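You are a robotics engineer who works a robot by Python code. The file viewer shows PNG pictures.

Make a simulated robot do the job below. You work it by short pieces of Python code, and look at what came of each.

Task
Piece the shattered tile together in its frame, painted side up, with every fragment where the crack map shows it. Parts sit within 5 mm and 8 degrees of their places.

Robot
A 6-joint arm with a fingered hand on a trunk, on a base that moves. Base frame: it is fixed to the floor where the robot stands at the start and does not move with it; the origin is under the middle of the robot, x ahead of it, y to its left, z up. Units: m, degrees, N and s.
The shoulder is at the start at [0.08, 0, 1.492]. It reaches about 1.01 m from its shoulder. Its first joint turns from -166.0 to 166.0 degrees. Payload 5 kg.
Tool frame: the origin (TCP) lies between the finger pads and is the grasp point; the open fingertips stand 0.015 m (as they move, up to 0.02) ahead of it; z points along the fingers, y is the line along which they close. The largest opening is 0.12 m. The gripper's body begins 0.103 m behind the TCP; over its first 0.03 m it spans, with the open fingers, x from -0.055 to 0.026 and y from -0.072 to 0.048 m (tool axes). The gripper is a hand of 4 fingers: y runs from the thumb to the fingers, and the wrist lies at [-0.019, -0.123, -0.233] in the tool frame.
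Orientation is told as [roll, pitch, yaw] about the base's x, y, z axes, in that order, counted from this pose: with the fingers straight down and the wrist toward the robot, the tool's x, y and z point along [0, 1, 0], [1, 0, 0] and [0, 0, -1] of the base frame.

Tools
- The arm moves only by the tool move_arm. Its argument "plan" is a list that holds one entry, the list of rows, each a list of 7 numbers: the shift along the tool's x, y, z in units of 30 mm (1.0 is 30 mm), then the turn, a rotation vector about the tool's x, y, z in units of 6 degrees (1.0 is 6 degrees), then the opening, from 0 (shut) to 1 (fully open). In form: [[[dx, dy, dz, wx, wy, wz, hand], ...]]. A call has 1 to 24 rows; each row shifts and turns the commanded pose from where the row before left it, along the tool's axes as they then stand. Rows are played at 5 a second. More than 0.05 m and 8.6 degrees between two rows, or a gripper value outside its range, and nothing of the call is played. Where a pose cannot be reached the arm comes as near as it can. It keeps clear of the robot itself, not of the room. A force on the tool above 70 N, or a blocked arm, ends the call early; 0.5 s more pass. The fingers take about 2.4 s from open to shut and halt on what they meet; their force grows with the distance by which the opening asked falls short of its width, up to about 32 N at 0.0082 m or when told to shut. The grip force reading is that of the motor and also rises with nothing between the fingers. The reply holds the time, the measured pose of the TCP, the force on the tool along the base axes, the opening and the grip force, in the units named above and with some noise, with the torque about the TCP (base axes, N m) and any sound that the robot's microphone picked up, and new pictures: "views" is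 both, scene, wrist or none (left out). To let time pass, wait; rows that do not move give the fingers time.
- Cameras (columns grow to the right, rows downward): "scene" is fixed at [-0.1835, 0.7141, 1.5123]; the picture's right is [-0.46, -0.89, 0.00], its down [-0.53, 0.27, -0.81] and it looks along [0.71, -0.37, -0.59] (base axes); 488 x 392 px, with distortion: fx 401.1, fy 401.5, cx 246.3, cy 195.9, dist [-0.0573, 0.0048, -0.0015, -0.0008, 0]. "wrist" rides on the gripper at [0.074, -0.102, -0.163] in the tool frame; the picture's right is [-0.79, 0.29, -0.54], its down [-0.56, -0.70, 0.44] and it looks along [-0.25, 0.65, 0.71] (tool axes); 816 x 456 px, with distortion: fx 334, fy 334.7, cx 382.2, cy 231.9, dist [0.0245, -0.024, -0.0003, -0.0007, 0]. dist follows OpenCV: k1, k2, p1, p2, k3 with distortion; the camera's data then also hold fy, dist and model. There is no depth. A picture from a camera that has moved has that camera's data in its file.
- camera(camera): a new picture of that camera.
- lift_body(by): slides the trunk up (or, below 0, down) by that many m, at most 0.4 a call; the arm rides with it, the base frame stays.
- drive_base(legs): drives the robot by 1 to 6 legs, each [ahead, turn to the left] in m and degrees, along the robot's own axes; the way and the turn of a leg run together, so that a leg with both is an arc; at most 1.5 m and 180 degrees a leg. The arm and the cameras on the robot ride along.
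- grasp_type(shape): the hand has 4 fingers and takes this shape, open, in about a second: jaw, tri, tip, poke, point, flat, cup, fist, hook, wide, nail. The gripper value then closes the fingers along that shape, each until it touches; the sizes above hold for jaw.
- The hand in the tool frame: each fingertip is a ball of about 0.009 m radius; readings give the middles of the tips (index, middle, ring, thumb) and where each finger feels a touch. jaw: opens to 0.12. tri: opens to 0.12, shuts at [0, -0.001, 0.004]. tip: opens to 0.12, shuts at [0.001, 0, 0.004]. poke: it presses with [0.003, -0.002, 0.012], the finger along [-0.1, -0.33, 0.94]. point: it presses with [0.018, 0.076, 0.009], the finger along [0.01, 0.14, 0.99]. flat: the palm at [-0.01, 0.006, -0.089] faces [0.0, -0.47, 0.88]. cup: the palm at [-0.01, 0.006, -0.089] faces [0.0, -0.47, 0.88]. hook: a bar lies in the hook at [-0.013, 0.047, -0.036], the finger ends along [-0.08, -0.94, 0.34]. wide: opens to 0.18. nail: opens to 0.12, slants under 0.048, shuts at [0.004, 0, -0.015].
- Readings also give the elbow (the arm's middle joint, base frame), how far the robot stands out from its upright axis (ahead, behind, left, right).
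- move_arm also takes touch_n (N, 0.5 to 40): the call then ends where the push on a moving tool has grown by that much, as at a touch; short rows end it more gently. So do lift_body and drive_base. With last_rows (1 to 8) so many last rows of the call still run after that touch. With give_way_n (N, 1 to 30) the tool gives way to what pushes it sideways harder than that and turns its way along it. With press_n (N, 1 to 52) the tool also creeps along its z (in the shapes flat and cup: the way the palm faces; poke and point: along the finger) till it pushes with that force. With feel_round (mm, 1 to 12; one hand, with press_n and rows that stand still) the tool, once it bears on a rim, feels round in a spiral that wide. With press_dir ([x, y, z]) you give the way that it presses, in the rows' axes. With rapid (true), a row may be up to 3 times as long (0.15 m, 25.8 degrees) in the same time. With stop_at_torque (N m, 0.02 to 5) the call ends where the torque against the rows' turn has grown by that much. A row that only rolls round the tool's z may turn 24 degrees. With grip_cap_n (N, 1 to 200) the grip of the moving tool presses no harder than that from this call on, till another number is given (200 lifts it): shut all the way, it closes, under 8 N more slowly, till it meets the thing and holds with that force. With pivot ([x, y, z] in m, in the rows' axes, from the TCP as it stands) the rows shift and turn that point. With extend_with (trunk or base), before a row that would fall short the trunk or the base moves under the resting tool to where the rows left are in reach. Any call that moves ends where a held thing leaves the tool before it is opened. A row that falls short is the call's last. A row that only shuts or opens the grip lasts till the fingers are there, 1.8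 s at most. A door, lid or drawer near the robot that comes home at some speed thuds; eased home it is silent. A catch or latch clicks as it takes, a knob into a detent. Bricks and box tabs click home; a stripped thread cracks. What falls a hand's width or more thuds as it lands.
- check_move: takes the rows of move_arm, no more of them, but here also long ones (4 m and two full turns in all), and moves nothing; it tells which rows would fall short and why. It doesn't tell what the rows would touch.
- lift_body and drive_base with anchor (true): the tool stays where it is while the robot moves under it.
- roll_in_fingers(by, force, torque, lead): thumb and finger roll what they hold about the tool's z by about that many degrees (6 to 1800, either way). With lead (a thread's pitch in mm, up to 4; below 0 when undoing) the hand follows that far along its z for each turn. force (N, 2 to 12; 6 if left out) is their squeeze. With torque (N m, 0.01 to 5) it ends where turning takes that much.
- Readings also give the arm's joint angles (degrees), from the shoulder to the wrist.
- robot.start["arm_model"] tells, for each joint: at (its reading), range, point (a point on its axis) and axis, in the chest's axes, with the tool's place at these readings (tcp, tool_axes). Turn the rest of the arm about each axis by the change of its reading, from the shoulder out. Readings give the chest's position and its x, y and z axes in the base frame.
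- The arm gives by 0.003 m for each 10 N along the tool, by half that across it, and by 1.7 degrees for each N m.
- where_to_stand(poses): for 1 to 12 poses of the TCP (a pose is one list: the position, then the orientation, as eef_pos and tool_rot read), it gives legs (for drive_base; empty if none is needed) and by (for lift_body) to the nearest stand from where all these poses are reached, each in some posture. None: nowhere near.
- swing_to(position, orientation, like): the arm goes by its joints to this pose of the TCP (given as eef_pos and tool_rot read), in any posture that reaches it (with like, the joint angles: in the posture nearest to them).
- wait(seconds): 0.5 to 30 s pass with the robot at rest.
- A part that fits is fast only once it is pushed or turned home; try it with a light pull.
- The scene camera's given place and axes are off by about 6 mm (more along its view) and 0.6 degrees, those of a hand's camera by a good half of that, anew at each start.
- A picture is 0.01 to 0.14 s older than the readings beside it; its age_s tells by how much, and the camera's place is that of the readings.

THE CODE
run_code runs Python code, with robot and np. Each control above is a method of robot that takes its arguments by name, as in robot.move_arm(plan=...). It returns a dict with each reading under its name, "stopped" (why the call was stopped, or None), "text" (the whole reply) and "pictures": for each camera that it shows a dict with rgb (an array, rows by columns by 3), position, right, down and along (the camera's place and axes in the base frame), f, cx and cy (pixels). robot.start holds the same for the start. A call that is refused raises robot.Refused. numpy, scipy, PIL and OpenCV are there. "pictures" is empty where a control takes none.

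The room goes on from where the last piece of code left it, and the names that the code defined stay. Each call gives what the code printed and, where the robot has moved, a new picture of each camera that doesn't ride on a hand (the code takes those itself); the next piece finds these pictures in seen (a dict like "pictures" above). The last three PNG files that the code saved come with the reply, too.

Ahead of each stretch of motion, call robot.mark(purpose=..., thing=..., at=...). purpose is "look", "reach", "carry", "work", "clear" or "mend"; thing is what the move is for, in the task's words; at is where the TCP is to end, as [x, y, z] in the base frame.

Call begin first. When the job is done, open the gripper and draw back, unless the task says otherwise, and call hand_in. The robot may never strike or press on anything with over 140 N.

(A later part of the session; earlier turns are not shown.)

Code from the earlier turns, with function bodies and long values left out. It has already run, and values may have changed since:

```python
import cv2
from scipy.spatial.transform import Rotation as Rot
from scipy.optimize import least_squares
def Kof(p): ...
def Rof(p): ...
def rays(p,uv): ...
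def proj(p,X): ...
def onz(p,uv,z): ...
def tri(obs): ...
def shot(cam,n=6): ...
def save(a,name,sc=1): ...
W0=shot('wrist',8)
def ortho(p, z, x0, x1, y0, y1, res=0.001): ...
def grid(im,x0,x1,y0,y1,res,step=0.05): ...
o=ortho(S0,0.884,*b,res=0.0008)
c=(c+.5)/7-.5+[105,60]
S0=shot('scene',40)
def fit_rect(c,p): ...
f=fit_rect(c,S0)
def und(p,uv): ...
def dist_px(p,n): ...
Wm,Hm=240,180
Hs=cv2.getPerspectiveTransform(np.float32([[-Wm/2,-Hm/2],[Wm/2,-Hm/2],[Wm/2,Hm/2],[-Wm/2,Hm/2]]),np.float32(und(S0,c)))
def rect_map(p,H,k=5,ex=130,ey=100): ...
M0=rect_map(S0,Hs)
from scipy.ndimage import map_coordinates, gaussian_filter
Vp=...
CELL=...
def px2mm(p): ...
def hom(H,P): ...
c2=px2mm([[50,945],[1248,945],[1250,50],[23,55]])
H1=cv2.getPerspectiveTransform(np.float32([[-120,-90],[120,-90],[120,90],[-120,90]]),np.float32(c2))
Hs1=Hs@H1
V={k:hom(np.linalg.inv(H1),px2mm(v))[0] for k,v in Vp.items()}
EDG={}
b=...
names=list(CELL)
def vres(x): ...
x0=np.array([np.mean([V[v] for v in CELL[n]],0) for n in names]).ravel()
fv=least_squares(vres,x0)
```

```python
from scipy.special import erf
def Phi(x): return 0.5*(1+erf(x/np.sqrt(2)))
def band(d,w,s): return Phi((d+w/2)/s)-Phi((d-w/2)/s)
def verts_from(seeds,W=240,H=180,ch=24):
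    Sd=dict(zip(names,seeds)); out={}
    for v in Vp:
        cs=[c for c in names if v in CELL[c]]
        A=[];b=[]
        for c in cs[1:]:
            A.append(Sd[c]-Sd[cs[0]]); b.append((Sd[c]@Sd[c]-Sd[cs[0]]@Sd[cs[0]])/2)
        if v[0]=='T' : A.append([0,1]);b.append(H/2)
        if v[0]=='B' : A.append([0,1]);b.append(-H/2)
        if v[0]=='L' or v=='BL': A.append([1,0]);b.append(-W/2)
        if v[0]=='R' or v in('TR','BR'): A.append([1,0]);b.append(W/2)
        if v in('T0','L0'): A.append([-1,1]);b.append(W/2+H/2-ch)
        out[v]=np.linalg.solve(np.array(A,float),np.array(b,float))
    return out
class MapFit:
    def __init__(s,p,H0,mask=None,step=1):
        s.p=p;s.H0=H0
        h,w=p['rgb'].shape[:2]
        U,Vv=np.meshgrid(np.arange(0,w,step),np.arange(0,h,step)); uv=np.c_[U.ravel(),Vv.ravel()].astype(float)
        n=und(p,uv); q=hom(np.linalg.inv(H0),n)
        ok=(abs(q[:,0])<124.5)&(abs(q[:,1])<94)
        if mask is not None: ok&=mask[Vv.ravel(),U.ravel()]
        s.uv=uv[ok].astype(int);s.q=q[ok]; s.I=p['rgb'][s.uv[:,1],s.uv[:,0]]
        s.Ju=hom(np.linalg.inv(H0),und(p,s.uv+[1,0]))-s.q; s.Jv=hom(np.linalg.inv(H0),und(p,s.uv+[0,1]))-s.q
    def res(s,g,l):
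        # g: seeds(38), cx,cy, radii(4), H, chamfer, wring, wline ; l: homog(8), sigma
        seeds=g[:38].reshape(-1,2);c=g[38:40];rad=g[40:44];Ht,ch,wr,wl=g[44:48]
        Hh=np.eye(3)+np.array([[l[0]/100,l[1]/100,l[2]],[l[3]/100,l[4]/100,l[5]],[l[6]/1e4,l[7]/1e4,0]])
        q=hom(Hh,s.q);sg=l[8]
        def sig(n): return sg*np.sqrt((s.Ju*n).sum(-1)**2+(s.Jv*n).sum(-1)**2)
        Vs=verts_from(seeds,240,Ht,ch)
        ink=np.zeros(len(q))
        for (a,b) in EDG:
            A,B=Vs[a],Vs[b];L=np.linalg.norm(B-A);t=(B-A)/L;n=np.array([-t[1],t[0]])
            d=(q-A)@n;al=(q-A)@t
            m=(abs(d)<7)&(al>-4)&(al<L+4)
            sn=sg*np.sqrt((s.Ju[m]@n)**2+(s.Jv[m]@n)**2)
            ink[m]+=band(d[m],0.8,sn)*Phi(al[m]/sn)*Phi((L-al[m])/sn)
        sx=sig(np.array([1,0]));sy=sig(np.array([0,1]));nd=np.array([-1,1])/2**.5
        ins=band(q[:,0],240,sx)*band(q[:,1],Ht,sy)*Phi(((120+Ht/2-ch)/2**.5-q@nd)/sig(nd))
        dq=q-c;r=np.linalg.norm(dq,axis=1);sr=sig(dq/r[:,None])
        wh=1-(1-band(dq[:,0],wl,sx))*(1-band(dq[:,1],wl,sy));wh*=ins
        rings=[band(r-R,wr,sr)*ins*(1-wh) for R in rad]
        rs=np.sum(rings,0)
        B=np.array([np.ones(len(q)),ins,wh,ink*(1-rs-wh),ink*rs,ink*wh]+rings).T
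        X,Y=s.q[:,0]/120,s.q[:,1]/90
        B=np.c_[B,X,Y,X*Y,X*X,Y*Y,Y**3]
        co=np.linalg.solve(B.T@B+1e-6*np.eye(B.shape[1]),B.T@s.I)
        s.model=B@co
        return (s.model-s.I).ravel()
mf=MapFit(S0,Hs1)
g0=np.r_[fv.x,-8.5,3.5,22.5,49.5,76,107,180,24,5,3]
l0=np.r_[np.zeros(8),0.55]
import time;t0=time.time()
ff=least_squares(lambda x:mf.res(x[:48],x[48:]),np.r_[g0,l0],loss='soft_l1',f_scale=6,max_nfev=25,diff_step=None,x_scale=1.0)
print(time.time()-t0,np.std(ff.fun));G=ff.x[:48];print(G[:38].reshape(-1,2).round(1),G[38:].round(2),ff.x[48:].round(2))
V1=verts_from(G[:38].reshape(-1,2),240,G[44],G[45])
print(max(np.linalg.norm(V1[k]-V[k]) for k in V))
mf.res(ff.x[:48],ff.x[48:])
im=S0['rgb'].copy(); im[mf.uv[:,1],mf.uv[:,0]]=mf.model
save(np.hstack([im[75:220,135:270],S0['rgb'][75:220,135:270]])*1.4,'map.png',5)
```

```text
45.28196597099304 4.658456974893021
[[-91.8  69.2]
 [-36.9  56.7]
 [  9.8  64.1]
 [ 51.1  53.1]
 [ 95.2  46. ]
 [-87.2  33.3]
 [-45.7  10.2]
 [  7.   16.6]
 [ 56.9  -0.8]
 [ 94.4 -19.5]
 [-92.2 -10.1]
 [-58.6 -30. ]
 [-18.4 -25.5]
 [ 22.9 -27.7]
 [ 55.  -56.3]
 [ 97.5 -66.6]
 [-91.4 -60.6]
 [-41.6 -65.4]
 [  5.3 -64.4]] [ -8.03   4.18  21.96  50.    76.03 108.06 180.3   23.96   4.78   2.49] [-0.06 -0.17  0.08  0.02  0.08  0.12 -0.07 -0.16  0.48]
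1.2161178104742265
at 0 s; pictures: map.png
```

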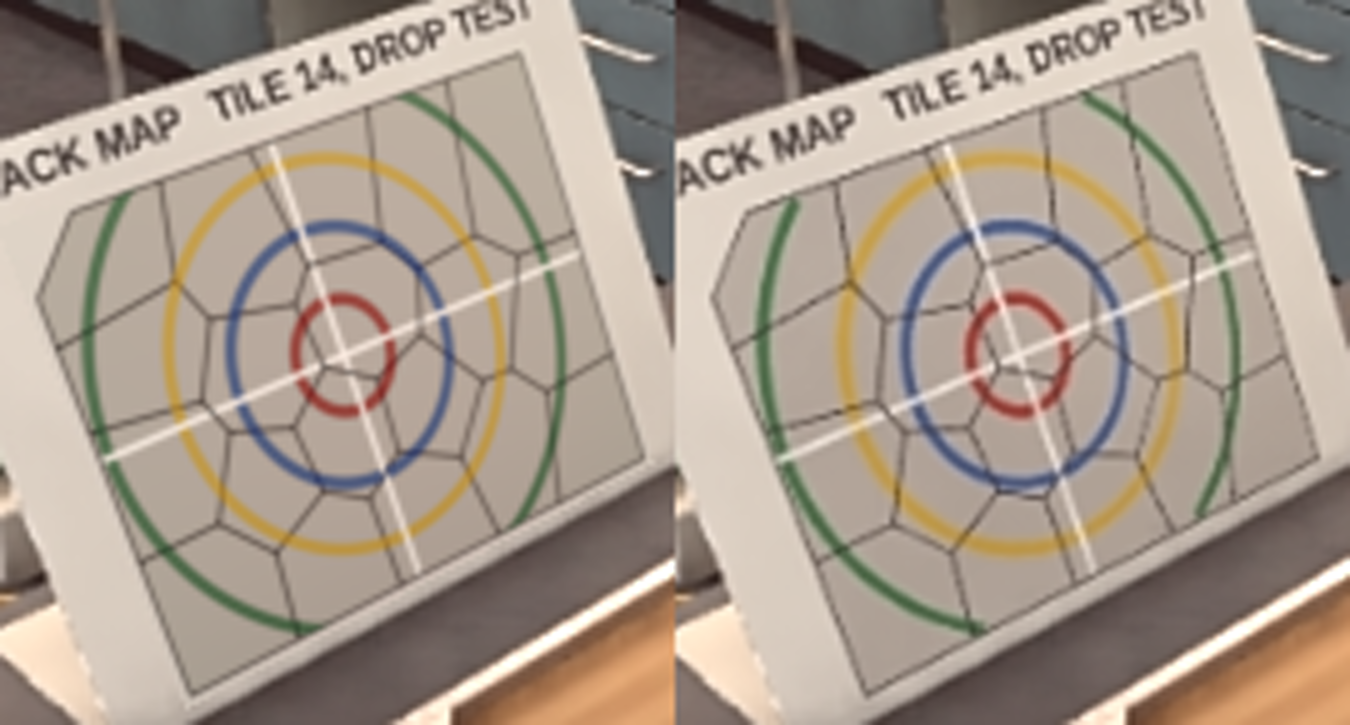

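```python
SEEDS=G[:38].reshape(-1,2).copy(); CC=G[38:40].copy(); RAD=np.array([22,50,76,108.])
VT=verts_from(SEEDS,240,180.3,24)
def ccw(P):
    a=np.sum(P[:,0]*np.roll(P[:,1],-1)-P[:,1]*np.roll(P[:,0],-1)); return P if a>0 else P[::-1]
def centroid(P):
    x,y=P.T;x1,y1=np.roll(x,-1),np.roll(y,-1);cr=x*y1-x1*y;return np.array([((x+x1)*cr).sum(),((y+y1)*cr).sum()])/(3*cr.sum())
def area(P): return .5*np.sum(P[:,0]*np.roll(P[:,1],-1)-P[:,1]*np.roll(P[:,0],-1))
def normals(P):
    t=np.roll(P,-1,0)-P;t/=np.linalg.norm(t,axis=1,keepdims=True);return np.c_[t[:,1],-t[:,0]]
def shrink(P,g):
    n=normals(P);d=(n*P).sum(1)-g
    return np.array([np.linalg.solve(np.array([n[i-1],n[i]]),[d[i-1],d[i]]) for i in range(len(P))])
def build():
    global POLY,CEN
    POLY={c:ccw(np.array([VT[v] for v in CELL[c]])) for c in names}
    CEN={c:centroid(POLY[c]) for c in names}
build()
def sdist(P,q):
    n=normals(P);return (q@n.T-(n*P).sum(1)).max(-1)
def R2(t): return np.array([[np.cos(t),-np.sin(t)],[np.sin(t),np.cos(t)]])
COL=np.array([[165,45,40],[55,85,150],[195,155,60],[55,110,60]],float);BASE=np.array([150,138,128.]);BG=np.array([85,76,76.]);WH=np.array([225,215,205.])
def tmpl(c,th,gap=1.,half=48,s=0.8):
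    g=np.arange(half,-half-1,-1.);Y,X=np.meshgrid(g,g)
    q=np.stack([X,Y],-1)@R2(th)+CEN[c]
    sd=sdist(POLY[c],q)+gap
    im=np.ones(X.shape+(3,))*BASE;r=np.linalg.norm(q-CC,axis=-1)
    for R_,co in zip(RAD,COL):
        a=band(r-R_,5,s)[...,None];im=im*(1-a)+a*co
    a=np.maximum(np.maximum(band(q[...,0]-CC[0],2.5,s),band(q[...,1]-CC[1],2.5,s)),Phi((6-np.hypot(X,Y))/s))[...,None];im=im*(1-a)+a*WH
    a=Phi(-sd/s)[...,None];im=im*a+(1-a)*BG
    return im.astype(np.float32),(sd<3)
def feat(im):
    im=im.astype(np.float32);L=im.mean(-1,keepdims=True);return np.concatenate([L,2.5*(im-L)],-1)
def match(p,c,xy,z,rng=14,ths=None):
    h=48+rng
    o=ortho(p,z,xy[0]-(h+.5)/1000,xy[0]+h/1000,xy[1]-(h+.5)/1000,xy[1]+h/1000,0.001)
    valid=(o.sum(-1)>1).astype(np.float32)
    F=feat(o);best=[]
    for th in (np.radians(np.arange(0,360,3)) if ths is None else ths):
        T,m=tmpl(c,th);T=feat(T);m=m.astype(np.float32)
        e=np.zeros((2*rng+1,2*rng+1))
        n=cv2.matchTemplate(valid,m,cv2.TM_CCORR)
        for k in range(4):
            e+=cv2.matchTemplate(F[...,k]**2*valid,m,cv2.TM_CCORR)-2*cv2.matchTemplate(F[...,k]*valid,T[...,k]*m,cv2.TM_CCORR)+cv2.matchTemplate(valid,T[...,k]**2*m,cv2.TM_CCORR)
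        e/=np.maximum(n,1)
        i,j=np.unravel_index(e.argmin(),e.shape);best.append((e[i,j],xy[0]+(rng-i)/1000,xy[1]+(rng-j)/1000,th))
    return min(best)
guess=dict(I=(.816,.066),J=(.827,-.037),B=(.707,-.065),M=(.66,.003),G=(.611,-.127),S=(.574,-.029),F=(.527,-.163),N=(.49,-.064),Q=(.662,.107),K=(.563,.055),O=(.465,.025),H=(.625,.655),P=(.577,.725),R=(.523,.67),D=(.533,.535),L=(.443,.545),E=(.39,.635),A=(.365,.525),C=(.275,.59))
ZT=0.884
POSE={}
for c,xy in guess.items():
    r=match(S0,c,xy,ZT,rng=8);POSE[c]=np.array(r[1:]);print(c,np.round(r[:3],3),np.degrees(r[3]).round(), round(area(POLY[c])))
for c,xy in [('G',guess['M']),('M',guess['G'])]: print(c,match(W0,c,xy,ZT,8),match(W0,'M' if c=='G' else 'G',xy,ZT,8))
def world(c,pose,q,z): 
    w=(np.atleast_2d(q)-CEN[c])@R2(pose[2]).T/1000+pose[:2];return np.c_[w,np.full(len(w),z)]
def overlay(p,poses,z,roi=None,sc=3,gap=1.,gain=1.3,im=None):
    h,w=p['rgb'].shape[:2];x0,y0,x1,y1=roi or (0,0,w,h)
    if im is None:
        im=cv2.resize(np.clip(p['rgb'][y0:y1,x0:x1]*gain,0,255).astype(np.uint8),None,fx=sc,fy=sc,interpolation=cv2.INTER_CUBIC)
    T=lambda uv:(uv-[x0,y0]+.5)*sc-.5
    for c,po in poses.items():
        zz=z[c] if isinstance(z,dict) else z
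        Xw=world(c,po,shrink(POLY[c],gap),zz)
        if (((Xw-p['position'])@Rof(p))[:,2]<0.02).any(): continue
        uv=T(proj(p,Xw))
        if np.abs(uv).max()>1e4: continue
        cv2.polylines(im,[np.round(uv*16).astype(np.int32)],True,(0,255,255),1,cv2.LINE_AA,4)
        a=np.radians(np.arange(0,360,2.))
        for R_ in RAD:
            q=CC+R_*np.c_[np.cos(a),np.sin(a)];q=q[sdist(POLY[c],q)<-gap]
            if len(q):
                for u in T(proj(p,world(c,po,q,zz))): cv2.circle(im,tuple(np.round(u).astype(int)),1,(255,0,255),-1)
        cv2.putText(im,c,tuple(uv[0].astype(int)),0,0.6,(255,255,0),2)
    return im
save(overlay(W0,POSE,ZT,(0,100,320,456)),'w0.png');save(overlay(S0,POSE,ZT,(60,110,420,360),4),'s0.png')
```

```text
I [4.643752e+03 8.210000e-01 6.300000e-02] 144.0 2222
J [ 1.507956e+03  8.350000e-01 -4.100000e-02] 135.0 2473
B [ 3.161658e+03  7.150000e-01 -7.000000e-02] 309.0 2720
M [3.405297e+03 6.620000e-01 0.000000e+00] 9.0 1723
G [ 3.369762e+03  6.140000e-01 -1.310000e-01] 66.0 1979
S [ 2.518672e+03  5.730000e-01 -3.000000e-02] 183.0 2171
F [ 3.234407e+03  5.240000e-01 -1.710000e-01] 306.0 2166
N [ 3.171367e+03  4.910000e-01 -6.600000e-02] 156.0 1689
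Q [1.047116e+03 6.650000e-01 1.070000e-01] 174.0 2724
K [2.201693e+03 5.650000e-01 5.500000e-02] 180.0 2219
O [3.543539e+03 4.670000e-01 3.000000e-02] 141.0 2420
H [1.722847e+03 6.230000e-01 6.560000e-01] 147.0 2275
P [6.61739e+02 5.77000e-01 7.26000e-01] 201.0 2129
R [1.217377e+03 5.250000e-01 6.700000e-01] 42.0 2082
D [1.641758e+03 5.350000e-01 5.400000e-01] 24.0 2735
L [2.185693e+03 4.420000e-01 5.470000e-01] 198.0 1536
E [7.41003e+02 3.94000e-01 6.31000e-01] 240.0 3432
A [8.51269e+02 3.64000e-01 5.22000e-01] 261.0 1972
C [1.818612e+03 2.730000e-01 5.930000e-01] 93.0 2317
G (np.float64(3045.560914660361), np.float64(0.663), np.float64(-0.003), np.float64(1.7802358370342162)) (np.float64(1077.7419236417034), np.float64(0.66), np.float64(0.004), np.float64(0.20943951023931956))
M (np.float64(3156.932765151515), np.float64(0.617), np.float64(-0.119), np.float64(6.073745796940266)) (np.float64(1027.253122308355), np.float64(0.611), np.float64(-0.123), np.float64(1.1519173063162575))
at 0 s; pictures: w0.png, s0.png
```

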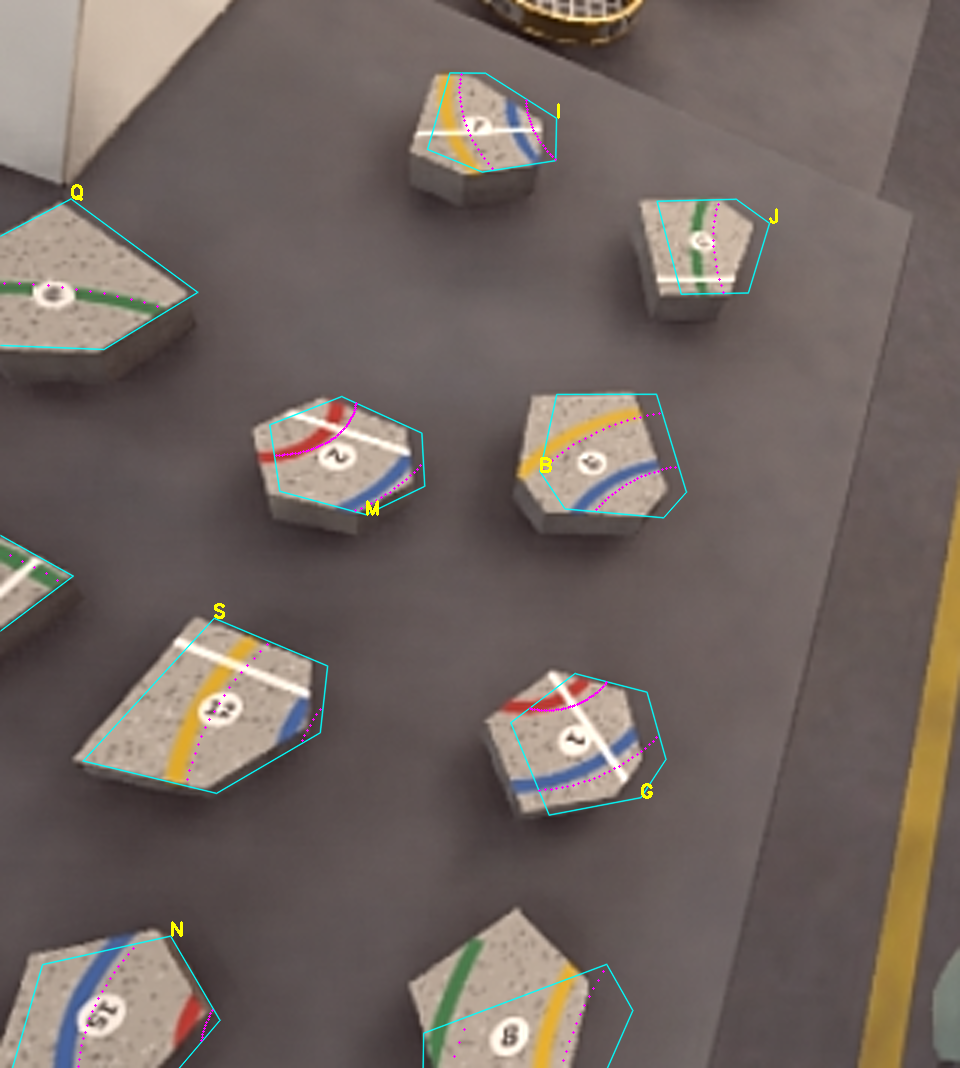

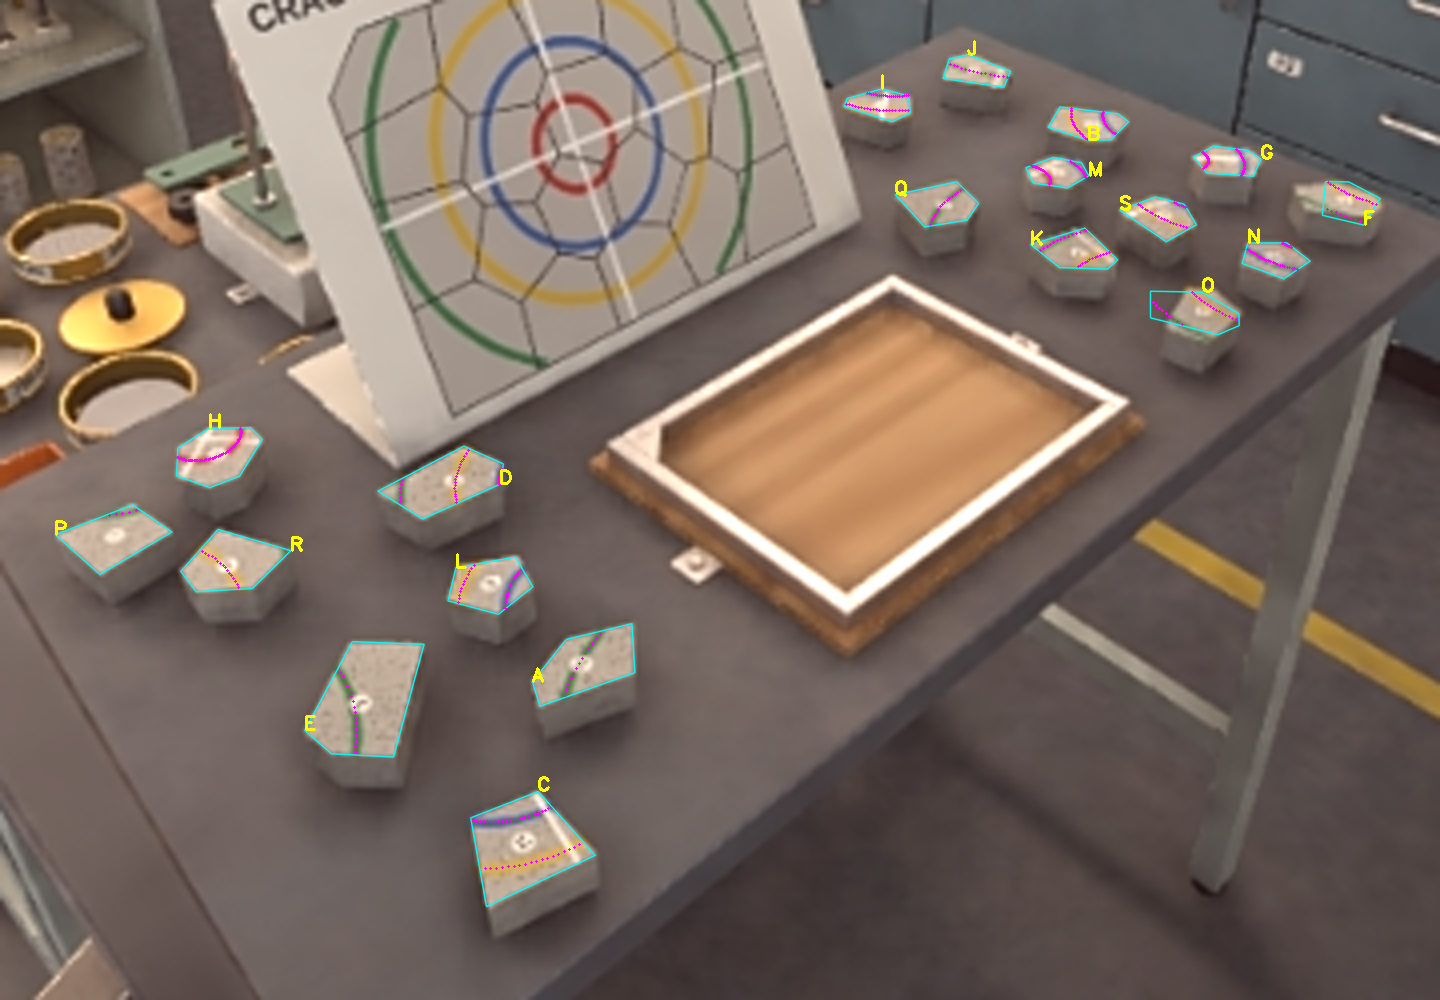

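```python
guess['F'],guess['O']=guess['O'],guess['F']
for c in 'FO':
    r=match(S0,c,guess[c],ZT,rng=8);POSE[c]=np.array(r[1:]);print(c,r)
PW={}
for c in 'IJBMGSONQ':
    r=match(W0,c,guess[c],ZT,rng=10,ths=POSE[c][2]+np.radians(np.arange(-20,21,2)));PW[c]=np.array(r[1:]);print(c,r)
def fproj(p,X):
    Xc=(np.atleast_2d(X)-p['position'])@(p['R'] if 'R' in p else Rof(p))
    return dist_px(p,Xc[:,:2]/np.maximum(Xc[:,2:],1e-3))
def samples(c,step=2.5):
    # rows: x,y,nx,ny,kind (0 outline, 1-4 rings, 5 white), edge index
    P=POLY[c];n=normals(P);out=[]
    def paintd(q):
        r=np.linalg.norm(q-CC);return min(np.abs(r-RAD).min()-2.5,np.abs(q-CC).min()-1.25)
    for i in range(len(P)):
        A,B=P[i],P[(i+1)%len(P)];L=np.linalg.norm(B-A)
        for t in np.linspace(3.5,L-3.5,max(int((L-7)/step)+1,1)):
            q=A+(B-A)*t/L
            if min(paintd(q-n[i]*k) for k in (1,2.5,4))>1.2: out.append([*q,*n[i],0,i])
    for k,R_ in enumerate(RAD):
        for a in np.arange(0,2*np.pi,step/R_):
            d=np.array([np.cos(a),np.sin(a)]);q=CC+R_*d
            if max(sdist(P,q+d*4),sdist(P,q-d*4))<-2 and np.linalg.norm(q-CEN[c])>10.5 and np.abs(q-CC).min()>4: out.append([*q,*d,k+1,-1])
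    for ax in (0,1):
        d=np.eye(2)[1-ax]
        for t in np.arange(-130,130,step):
            q=CC+np.eye(2)[ax]*t
            if max(sdist(P,q+d*2.5),sdist(P,q-d*2.5))<-2 and np.linalg.norm(q-CEN[c])>10 and np.abs(abs(t)-RAD).min()>4 and abs(t)>4: out.append([*q,*d,5,-1])
    return np.array(out)
SAMP={c:samples(c) for c in names}
def mpts(c,S,gap): return S[:,:2]-S[:,2:4]*gap*(S[:,4:5]==0)
def measure(p,c,fw,gap=1.,win=2.5,mask=None,minc=12):
    # fw: maps tile mm -> world 3D ; returns sample rows, measured px, px normals, weights
    S=SAMP[c];q=mpts(c,S,gap);t=np.c_[-S[:,3],S[:,2]]
    u0=fproj(p,fw(q));ut=fproj(p,fw(q+t*.5))-u0;un=fproj(p,fw(q+S[:,2:4]*.5))-u0
    ut/=np.linalg.norm(ut,axis=1,keepdims=True);nn=np.c_[ut[:,1],-ut[:,0]];nn*=np.sign((nn*un).sum(1))[:,None]
    ppm=(nn*un).sum(1)*2
    img=p['rgb'];h,w=img.shape[:2];rows=[]
    ss=np.arange(-14,14.01,0.25)
    for i in range(len(S)):
        if not(4<u0[i,0]<w-5 and 4<u0[i,1]<h-5): continue
        if mask is not None and not mask[int(u0[i,1]),int(u0[i,0])]: continue
        pts=u0[i]+ss[None,:,None]*nn[i]+np.array([-1,0,1.])[:,None,None]*ut[i]*0.8
        pr=cv2.remap(img,pts[...,0].astype(np.float32),pts[...,1].astype(np.float32),cv2.INTER_CUBIC,borderMode=cv2.BORDER_REPLICATE).mean(0)
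        k=int(S[i,4]);L=pr.mean(1);W_=abs(ss)<=max(win*ppm[i],1.2)
        if k==0:
            sc=-gaussian_filter(L,2.0,order=1)*4*2.2
        else:
            if k==5: f=pr.min(1);hw=1.25
            else:
                ch=pr/ (pr.sum(1,keepdims=True)+30)*400
                f=[ch[:,0]-ch[:,1],ch[:,2]-ch[:,0],ch[:,0]+ch[:,1]-2*ch[:,2],ch[:,1]-ch[:,0]][k-1]
                f=[pr[:,0]*.5-pr[:,1],pr[:,2]*.5-pr[:,0],pr[:,0]*.5-pr[:,2],pr[:,1]*.5-pr[:,0]][k-1];hw=2.5
            gd=gaussian_filter(f,2.4,order=1)*4*2.2;o=max(hw*ppm[i],0.9)
            g1=np.interp(ss-o,ss,gd);g2=-np.interp(ss+o,ss,gd)
            sc=(g1+g2)/2-0.15*abs(g1-g2)*0
        j=np.argmax(np.where(W_,sc,-1e9))
        if sc[j]<minc or not(W_[j-1] and W_[j+1]): continue
        if k>0 and min(g1[j],g2[j])<0.35*sc[j]: continue
        d=0.5*(sc[j-1]-sc[j+1])/(sc[j-1]-2*sc[j]+sc[j+1]-1e-9)
        rows.append([i,*(u0[i]+(ss[j]+d*.25)*nn[i]),*nn[i],min(sc[j]/30,1.),ppm[i]])
    return np.array(rows).reshape(-1,7)
def mres(p,c,fw,Mm,gap):
    S=SAMP[c][Mm[:,0].astype(int)]
    return ((fproj(p,fw(mpts(c,S,gap)))-Mm[:,1:3])*Mm[:,3:5]).sum(1)*Mm[:,5]
def fitpiece(p,c,pose,z,gap=1.,free=(),wins=(3,2,1.3),mask=None):
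    p=dict(p);p['R']=Rof(p);x=np.r_[pose[:2]*1000,np.degrees(pose[2]),z*1000,gap]
    idx=[0,1,2]+[3]*('z' in free)+[4]*('gap' in free)
    def fw_(x): return lambda q:world(c,np.r_[x[:2]/1000,np.radians(x[2])],q,x[3]/1000)
    for wn in wins:
        Mm=measure(p,c,fw_(x),x[4],wn,mask)
        if len(Mm)<8: return None
        def r(y):
            xx=x.copy();xx[idx]=y;return mres(p,c,fw_(xx),Mm,xx[4])
        f=least_squares(r,x[idx],loss='cauchy',f_scale=0.35);x[idx]=f.x
    return dict(pose=np.r_[x[:2]/1000,np.radians(x[2])],z=x[3]/1000,gap=x[4],M=Mm,mad=np.median(abs(f.fun))*1.48,n=len(Mm))
for c in PW:
    for fr in [('gap',),('gap','z')]:
        f=fitpiece(W0,c,PW[c],ZT,free=fr);print(c,f['pose'].round(4),round(f['z'],4),round(f['gap'],2),round(f['mad'],2),f['n'],len(SAMP[c]))
    PW[c]=fitpiece(W0,c,PW[c],ZT)['pose']
for c in POSE:
    f=fitpiece(S0,c,POSE[c],ZT,free=('gap',),wins=(5,3,3));print(c,f['pose'].round(4),round(f['z'],4),round(f['gap'],2),round(f['mad'],2),f['n'],len(SAMP[c]))
save(overlay(W0,PW,ZT,(0,100,320,456)),'w0.png')
```

```text
F (np.float64(2416.8528170396544), np.float64(0.461), np.float64(0.026000000000000002), np.float64(5.183627878423159))
O (np.float64(2584.6545256318973), np.float64(0.53), np.float64(-0.167), np.float64(2.670353755551324))
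I (np.float64(808.5223525145068), np.float64(0.815), np.float64(0.066), np.float64(2.478367537831948))
J (np.float64(432.98826903023985), np.float64(0.829), np.float64(-0.034999999999999996), np.float64(2.321287905152458))
B (np.float64(827.8517094357667), np.float64(0.71), np.float64(-0.064), np.float64(5.427973973702365))
M (np.float64(1039.4742808386154), np.float64(0.66), np.float64(0.004), np.float64(0.22689280275926282))
G (np.float64(1027.253122308355), np.float64(0.611), np.float64(-0.123), np.float64(1.1519173063162575))
S (np.float64(1170.4326612112898), np.float64(0.572), np.float64(-0.026000000000000002), np.float64(3.2288591161895095))
O (np.float64(1015.6834696823869), np.float64(0.529), np.float64(-0.159), np.float64(2.705260340591211))
N (np.float64(1318.3169781931465), np.float64(0.491), np.float64(-0.062), np.float64(2.7576202181510405))
Q (np.float64(778.7466850265198), np.float64(0.663), np.float64(0.108), np.float64(3.036872898470133))
I [0.8151 0.066  2.4922] 0.884 1.08 0.18 61 61
I [0.8211 0.07   2.4939] 0.8749 0.64 0.11 61 61
J [ 0.8288 -0.0352  2.3311] 0.884 1.07 0.16 74 74
J [ 0.8332 -0.0339  2.3326] 0.8777 0.73 0.09 74 74
B [ 0.71   -0.0638  5.4309] 0.884 1.22 0.22 83 83
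B [ 0.7144 -0.0623  5.4326] 0.8738 0.64 0.14 83 83
M [0.6597 0.0036 0.223 ] 0.884 1.18 0.12 41 41
M [0.6618 0.0056 0.2238] 0.8775 0.89 0.11 41 41
G [ 0.6111 -0.1233  1.1447] 0.884 1.28 0.21 56 56
G [ 0.6128 -0.1233  1.1447] 0.8763 0.89 0.14 56 56
S [ 0.5719 -0.0262  3.2252] 0.884 1.38 0.24 62 62
S [ 0.5737 -0.0229  3.2281] 0.8697 0.65 0.22 62 62
O [ 0.529  -0.1589  2.6798] 0.884 1.0 0.4 41 62
O [ 0.5295 -0.1594  2.6892] 0.874 0.53 0.15 42 62
N [ 0.4915 -0.0615  2.712 ] 0.884 1.28 0.13 21 42
N [ 0.4911 -0.0601  2.7128] 0.8752 0.93 0.08 21 42
Q [0.6627 0.1074 3.058 ] 0.884 1.25 0.14 48 75
Q [0.6727 0.1236 3.0598] 0.8535 -0.49 0.16 48 75
I [0.8202 0.0631 2.4952] 0.884 0.3 0.14 42 61
J [ 0.8347 -0.0416  2.3201] 0.884 0.44 0.19 73 74
B [ 0.7143 -0.0701  5.4338] 0.884 0.3 0.13 80 83
M [0.6616 0.001  0.1555] 0.884 1.06 0.1 31 41
G [ 0.6138 -0.1303  1.1536] 0.884 0.11 0.13 51 56
S [ 0.5733 -0.0294  3.226 ] 0.884 0.72 0.11 60 62
F [0.461  0.0261 5.1724] 0.884 0.46 0.07 62 66
N [ 0.4908 -0.0655  2.7191] 0.884 0.48 0.09 42 42
Q [0.6647 0.1075 3.0628] 0.884 0.51 0.09 75 75
K [0.5656 0.055  3.1566] 0.884 0.45 0.13 55 58
O [ 0.531  -0.1667  2.7168] 0.884 -0.24 0.2 52 62
H [0.623  0.6561 2.5515] 0.884 0.88 0.1 52 53
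P [0.5768 0.7257 3.5211] 0.884 0.87 0.06 53 53
R [0.5252 0.67   0.7388] 0.884 0.82 0.09 54 54
D [0.5347 0.5401 0.4335] 0.884 0.69 0.1 63 63
L [0.4426 0.5463 3.4245] 0.884 0.73 0.17 45 45
E [0.394  0.6314 4.2086] 0.884 0.84 0.07 93 93
A [0.364  0.5221 4.5525] 0.884 0.63 0.08 57 57
C [0.2728 0.5928 1.6454] 0.884 0.8 0.11 79 79
at 0 s; pictures: w0.png
```

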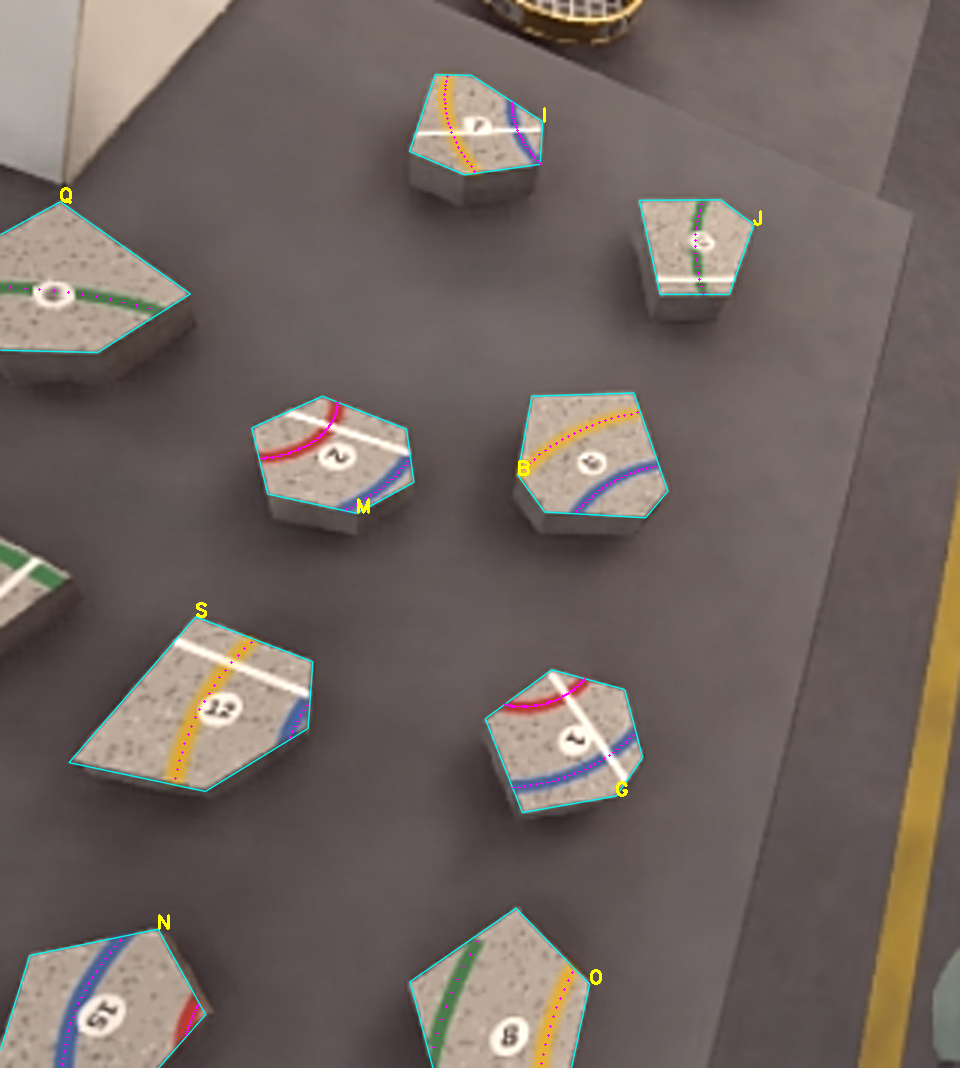

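```python
for c in POSE: POSE[c]=fitpiece(S0,c,POSE[c],ZT,gap=0.7,wins=(3,3))['pose']
# side profiles: brightness along the vertical below visible edges
def side_prof(p,c,pose,z,gap):
    P=shrink(POLY[c],gap);n=normals(P);out=[]
    for i in range(len(P)):
        A,B=P[i],P[(i+1)%len(P)]
        if np.linalg.norm(B-A)<20: continue
        q=A+(B-A)*np.linspace(.3,.7,7)[:,None];Xw=world(c,pose,q,z);nw=R2(pose[2])@n[i]
        v=p['position']-Xw[3];v/=np.linalg.norm(v)
        if v[:2]@nw<0.4: continue
        dz=np.arange(-5,45,.5)
        pr=[]
        for d in dz:
            uv=fproj(p,Xw-[0,0,d/1000]);pr.append(map_coordinates(p['rgb'].mean(-1),uv[:,::-1].T,order=3).mean())
        pr=np.array(pr);g=np.gradient(pr);j=np.argmin(np.where(dz>12,g,1e9));out.append((float(dz[j]),round(float(g[j]),1)))
    return out
for c in 'HPRDLEAC': print(c,side_prof(S0,c,POSE[c],ZT,.7))
for c in 'IJBMQ': print(c,side_prof(W0,c,fitpiece(W0,c,onz(W0,fproj(W0,np.r_[PW[c][:2],ZT]),.876)[0][:2].tolist()+[PW[c][2]] and np.r_[onz(W0,fproj(W0,np.r_[PW[c][:2],ZT]),.876)[0][:2],PW[c][2]],.876,.7)['pose'],.876,.7))
T8=lambda a:(np.array(a,float)+.5)/8-.5+[195,170]
outer=T8([[135,408],[705,68],[1180,322],[614,748]]);inner=T8([[705,101],[1124,324],[614,708]])
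board=T8([[98,445],[1213,357],[620,822]])
for z in (0.884,0.88,0.875):
    O_=onz(S0,outer,z);I_=onz(S0,inner,z);print(z,O_.round(4).tolist(),np.linalg.norm(O_-np.roll(O_,1,0),axis=1).round(4),np.linalg.norm(I_-np.roll(I_,1,0),axis=1).round(4))
save(S0['rgb'][170:230,250:320]*1.5,'fr.png',16)
save(S0['rgb'][230:285,220:310]*1.5,'fr2.png',14)
```

```text
H [(23.0, -1.1), (25.0, -1.6)]
P [(24.5, -3.3)]
R [(24.5, -2.9), (24.0, -1.8)]
D [(24.0, -2.2), (25.0, -3.3)]
L [(24.5, -2.9), (24.5, -2.1)]
E [(24.5, -4.2)]
A [(25.0, -3.2)]
C [(24.5, -4.4)]
I [(24.0, -3.3), (14.0, -0.7)]
J [(25.5, -2.1)]
B []
M []
Q [(23.0, -1.6), (23.5, -1.0)]
0.884 [[0.5226, 0.4409, 0.884], [0.6006, 0.1885, 0.884], [0.4079, 0.1311, 0.884], [0.3316, 0.3838, 0.884]] [0.1993 0.2642 0.2011 0.264 ] [0.2969 0.1756 0.2394]
0.88 [[0.5271, 0.4392, 0.88], [0.6056, 0.1852, 0.88], [0.4117, 0.1273, 0.88], [0.3349, 0.3817, 0.88]] [0.2006 0.2658 0.2024 0.2657] [0.2988 0.1767 0.2409]
0.875 [[0.5327, 0.437, 0.875], [0.6118, 0.181, 0.875], [0.4164, 0.1227, 0.875], [0.339, 0.3791, 0.875]] [0.2022 0.2679 0.204  0.2678] [0.3012 0.1781 0.2428]
at 0 s; pictures: fr.png, fr2.png
```

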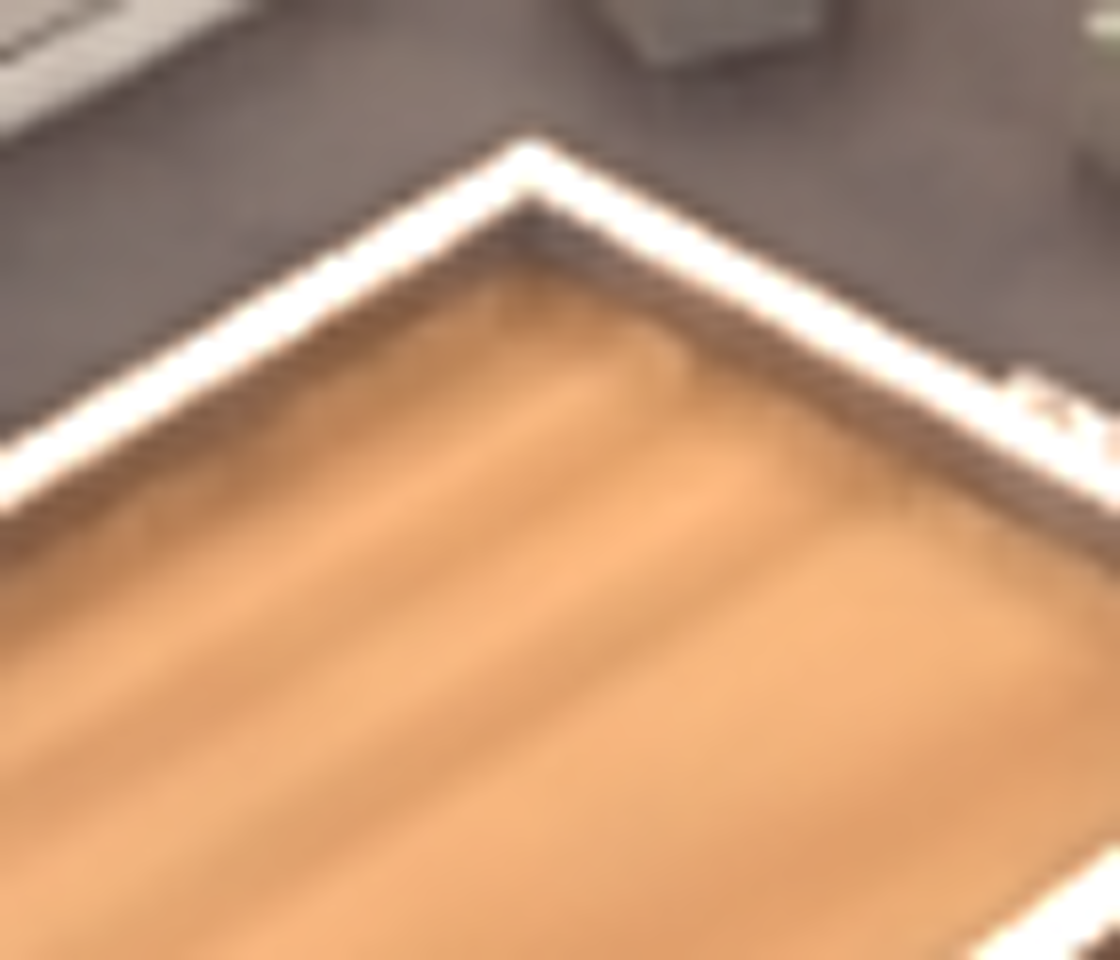

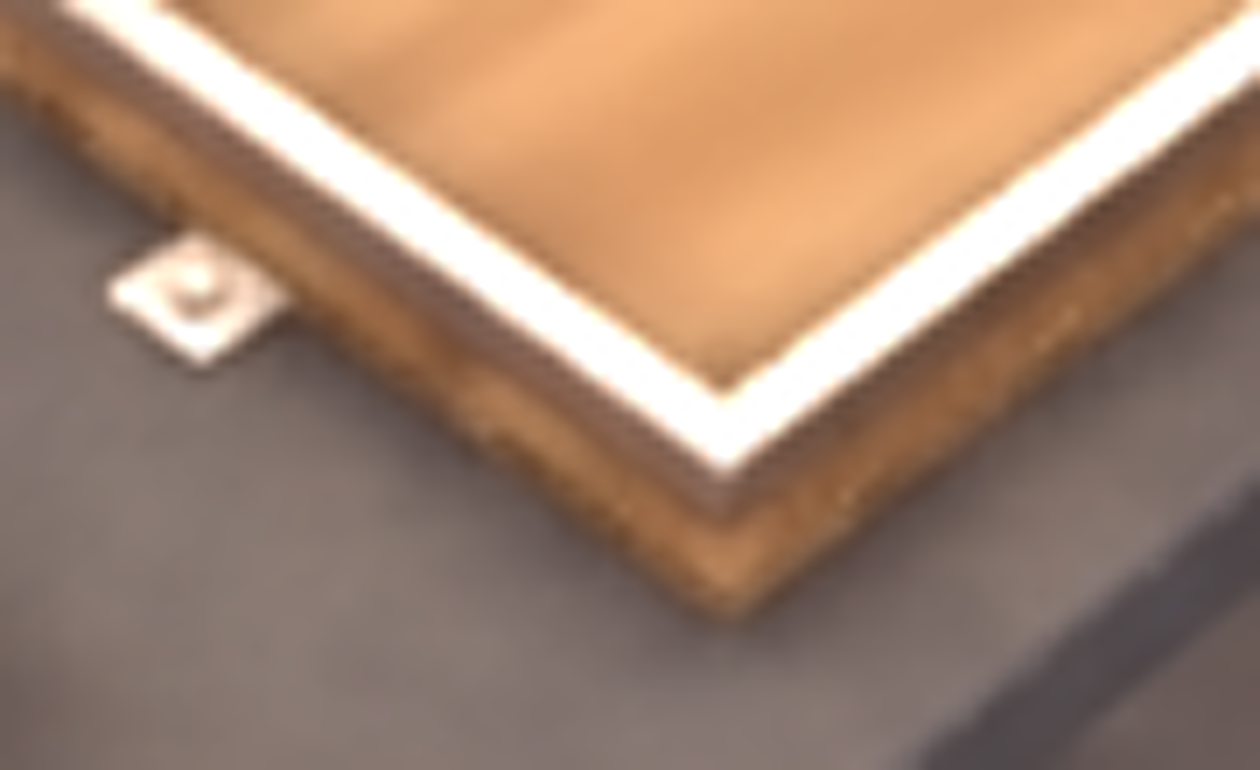

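```python
AM=robot.start['arm_model'];Q0=np.array(AM['at']);AX=np.array(AM['axis']);PT=np.array(AM['point']);RNG=np.array(AM['range'])
TCP0=np.array(AM['tcp']);RT0=np.array(AM['tool_axes']).T
RD=np.array([[0,1,0],[1,0,0],[0,0,-1.]]).T
def Rtool(rpy): return Rot.from_euler('xyz',rpy,degrees=True).as_matrix()@RD
def rod(a,t):
    K=np.array([[0,-a[2],a[1]],[a[2],0,-a[0]],[-a[1],a[0],0]]);return np.eye(3)+np.sin(t)*K+(1-np.cos(t))*K@K
JI=[0,1,3,4,5,6]
def fk(q):
    R=np.eye(3);t=np.zeros(3);ax=[];pt=[]
    for i in JI:
        a=AX[i]/np.linalg.norm(AX[i]);ax.append(R@a);pt.append(R@PT[i]+t)
        Ri=rod(a,np.radians(q[i]-Q0[i]));t=t+R@(PT[i]-Ri@PT[i]);R=R@Ri
    return R@TCP0+t,R@RT0,np.array(ax),np.array(pt)
def ik(p,R,q,it=40):
    q=np.array(q,float)
    for k in range(it):
        pp,RR,ax,pt=fk(q);e=np.r_[p-pp,0.3*Rot.from_matrix(R@RR.T).as_rotvec()]
        if np.linalg.norm(e)<2e-4: return q,True
        J=np.vstack([np.cross(ax,pp-pt).T,0.3*ax.T]);d=J.T@np.linalg.solve(J@J.T+1e-4*np.eye(6),e)
        d*=min(1,0.4/np.abs(d).max());q[JI]+=np.degrees(d);q[3]=max(q[3],-5)
    return q,False
def to_chest(p,R,stand):
    Rz=Rot.from_euler('z',stand[2],degrees=True).as_matrix();return Rz.T@(np.array(p)-[stand[0],stand[1],stand[3]]),Rz.T@R
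def seed(pc):
    q=Q0.copy();q[0]=-np.degrees(np.arctan2(pc[1],pc[0]-.08));q[1]=30;q[3]=70;q[4]=0;q[5]=-60;q[6]=0;return q
def margin(q): return min((q-RNG[:,0])[JI].min(),(RNG[:,1]-q)[JI].min())
def yawrange(p,stand,show=False):
    pc,_=to_chest(p,RD,stand);y0=np.degrees(np.arctan2(pc[1],pc[0]-.08))+stand[2];out={}
    y0=round(y0/10)*10
    for sg in (1,-1):
        q=seed(pc)
        for d in range(0,181,10):
            y=y0+sg*d;q,ok=ik(*to_chest(p,Rtool([0,0,y]),stand),q)
            if not ok or margin(q)<3 or q[3]<12: break
            out[y]=q.copy()
    if show:
        for y in sorted(out): print(y,out[y].round(0),fk(out[y])[3][2].round(2))
    return (min(out),max(out)) if out else None
TH=np.radians(16.7)
FC=np.array([0.475,0.283])
def fr(X,Y): return FC+R2(TH-np.pi/2)@np.array([X,Y])/1000
for st in [(0,0,0,1.492),(0,0,0,1.40),(0,0,0,1.30)]:
    print(st,{c:yawrange(np.r_[POSE[c][:2],0.88],st) for c in 'IJBQGOFNDCELAR'},[yawrange(np.r_[fr(X,Y),0.9],st) for X,Y in [(-95,65),(95,60),(-95,-65),(95,-65)]])
yawrange(np.r_[fr(0,0),0.9],(0,0,0,1.492),True)
T7=lambda a:(np.array(a,float)+.5)/7-.5+[105,60]
bc=T7([[385,1168],[1192,740],[992,48],[58,356]])
bb=onz(S0,bc[:2],ZT-0.025);nb=Rot.from_rotvec(f_map[:3]).as_matrix()[:,2] if 'f_map' in globals() else np.array([-0.869,-0.265,0.417])
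d=rays(S0,bc[2:]);bt=S0['position']+d*(((bb.mean(0)-S0['position'])@nb)/(d@nb))[:,None]
BOARD=np.vstack([bb,bt]);print(BOARD.round(3))
print('table corners',onz(S0,[[426,169],[298,117],[52,233],[155,390]],ZT-.025).round(3))
print('leg foot',onz(S0,[[362,332]],0).round(3))
```

```text
(0, 0, 0, 1.492) {'I': (-40, 30), 'J': (-30, 10), 'B': (-100, 70), 'Q': (-100, 110), 'G': (-160, 110), 'O': (-120, 90), 'F': (-80, 100), 'N': (-100, 90), 'D': (-10, 90), 'C': (-30, 150), 'E': (0, 110), 'L': (-30, 120), 'A': (-50, 160), 'R': None} [(-90, 150), (-80, 150), (-40, 150), (-60, 110)]
(0, 0, 0, 1.4) {'I': (-60, 50), 'J': (-60, 40), 'B': (-120, 90), 'Q': (-90, 140), 'G': (-100, 80), 'O': (-100, 60), 'F': (-60, 70), 'N': (-80, 60), 'D': (-30, 120), 'C': (-50, 180), 'E': (-20, 130), 'L': (-50, 150), 'A': (-40, 190), 'R': (30, 70)} [(-40, 140), (-50, 110), (-20, 120), (-40, 90)]
(0, 0, 0, 1.3) {'I': (-80, 70), 'J': (-80, 60), 'B': (-90, 110), 'Q': (-60, 90), 'G': (-70, 50), 'O': (-70, 30), 'F': (-40, 40), 'N': (-50, 30), 'D': (-50, 130), 'C': (0, 160), 'E': (-40, 150), 'L': (-30, 160), 'A': (-10, 140), 'R': (0, 90)} [(-20, 110), (-30, 80), (10, 90), (-10, 60)]
-60 [ -50.   17.    0.   83.  -37. -110.  100.] [ 0.18  0.12 -0.38]
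-50 [ -50.   13.    0.   88.  -38. -105.   91.] [ 0.16  0.1  -0.39]
-40 [ -50.   10.    0.   92.  -38. -100.   83.] [ 0.15  0.09 -0.39]
-30 [-50.   7.   0.  96. -36. -94.  74.] [ 0.14  0.07 -0.4 ]
-20 [-48.   5.   0.  99. -34. -89.  65.] [ 0.13  0.05 -0.4 ]
-10 [-46.   2.   0. 102. -30. -83.  55.] [ 0.12  0.04 -0.41]
0 [-44.   0.   0. 104. -25. -77.  44.] [ 0.11  0.03 -0.41]
10 [-41.  -1.   0. 106. -19. -73.  32.] [ 0.1   0.02 -0.41]
20 [-38.  -2.   0. 107. -11. -69.  18.] [ 0.1   0.01 -0.41]
30 [-34.  -2.   0. 107.  -3. -68.   5.] [ 0.1   0.01 -0.41]
40 [-31.  -2.   0. 106.   6. -68.  -9.] [ 0.1   0.01 -0.41]
50 [-28.  -0.   0. 105.  14. -70. -23.] [ 0.11  0.02 -0.41]
60 [-25.   1.   0. 103.  21. -74. -35.] [ 0.12  0.02 -0.41]
70 [-23.   4.   0. 100.  27. -78. -46.] [ 0.14  0.03 -0.4 ]
80 [-22.   6.   0.  97.  31. -83. -56.] [ 0.16  0.03 -0.4 ]
90 [-21.   9.   0.  93.  34. -88. -66.] [ 0.18  0.04 -0.4 ]
100 [-21.  12.   0.  89.  36. -93. -75.] [ 0.2   0.04 -0.39]
110 [-21.  16.   0.  85.  37. -98. -83.] [ 0.22  0.05 -0.38]
120 [ -21.   19.    0.   80.   38. -102.  -91.] [ 0.24  0.06 -0.37]
130 [ -22.   22.    0.   76.   37. -106. -100.] [ 0.25  0.07 -0.36]
140 [ -24.   25.    0.   71.   35. -110. -108.] [ 0.27  0.08 -0.35]
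[[0.59  0.554 0.859]
 [0.703 0.152 0.859]
 [0.829 0.185 1.132]
 [0.704 0.592 1.132]]
table corners [[ 0.471 -0.249  0.859]
 [ 0.956 -0.102  0.859]
 [ 0.688  0.8    0.859]
 [ 0.188  0.692  0.859]]
leg foot [[ 0.508 -0.221  0.   ]]
at 0 s; pictures: none, as the robot has not moved
```

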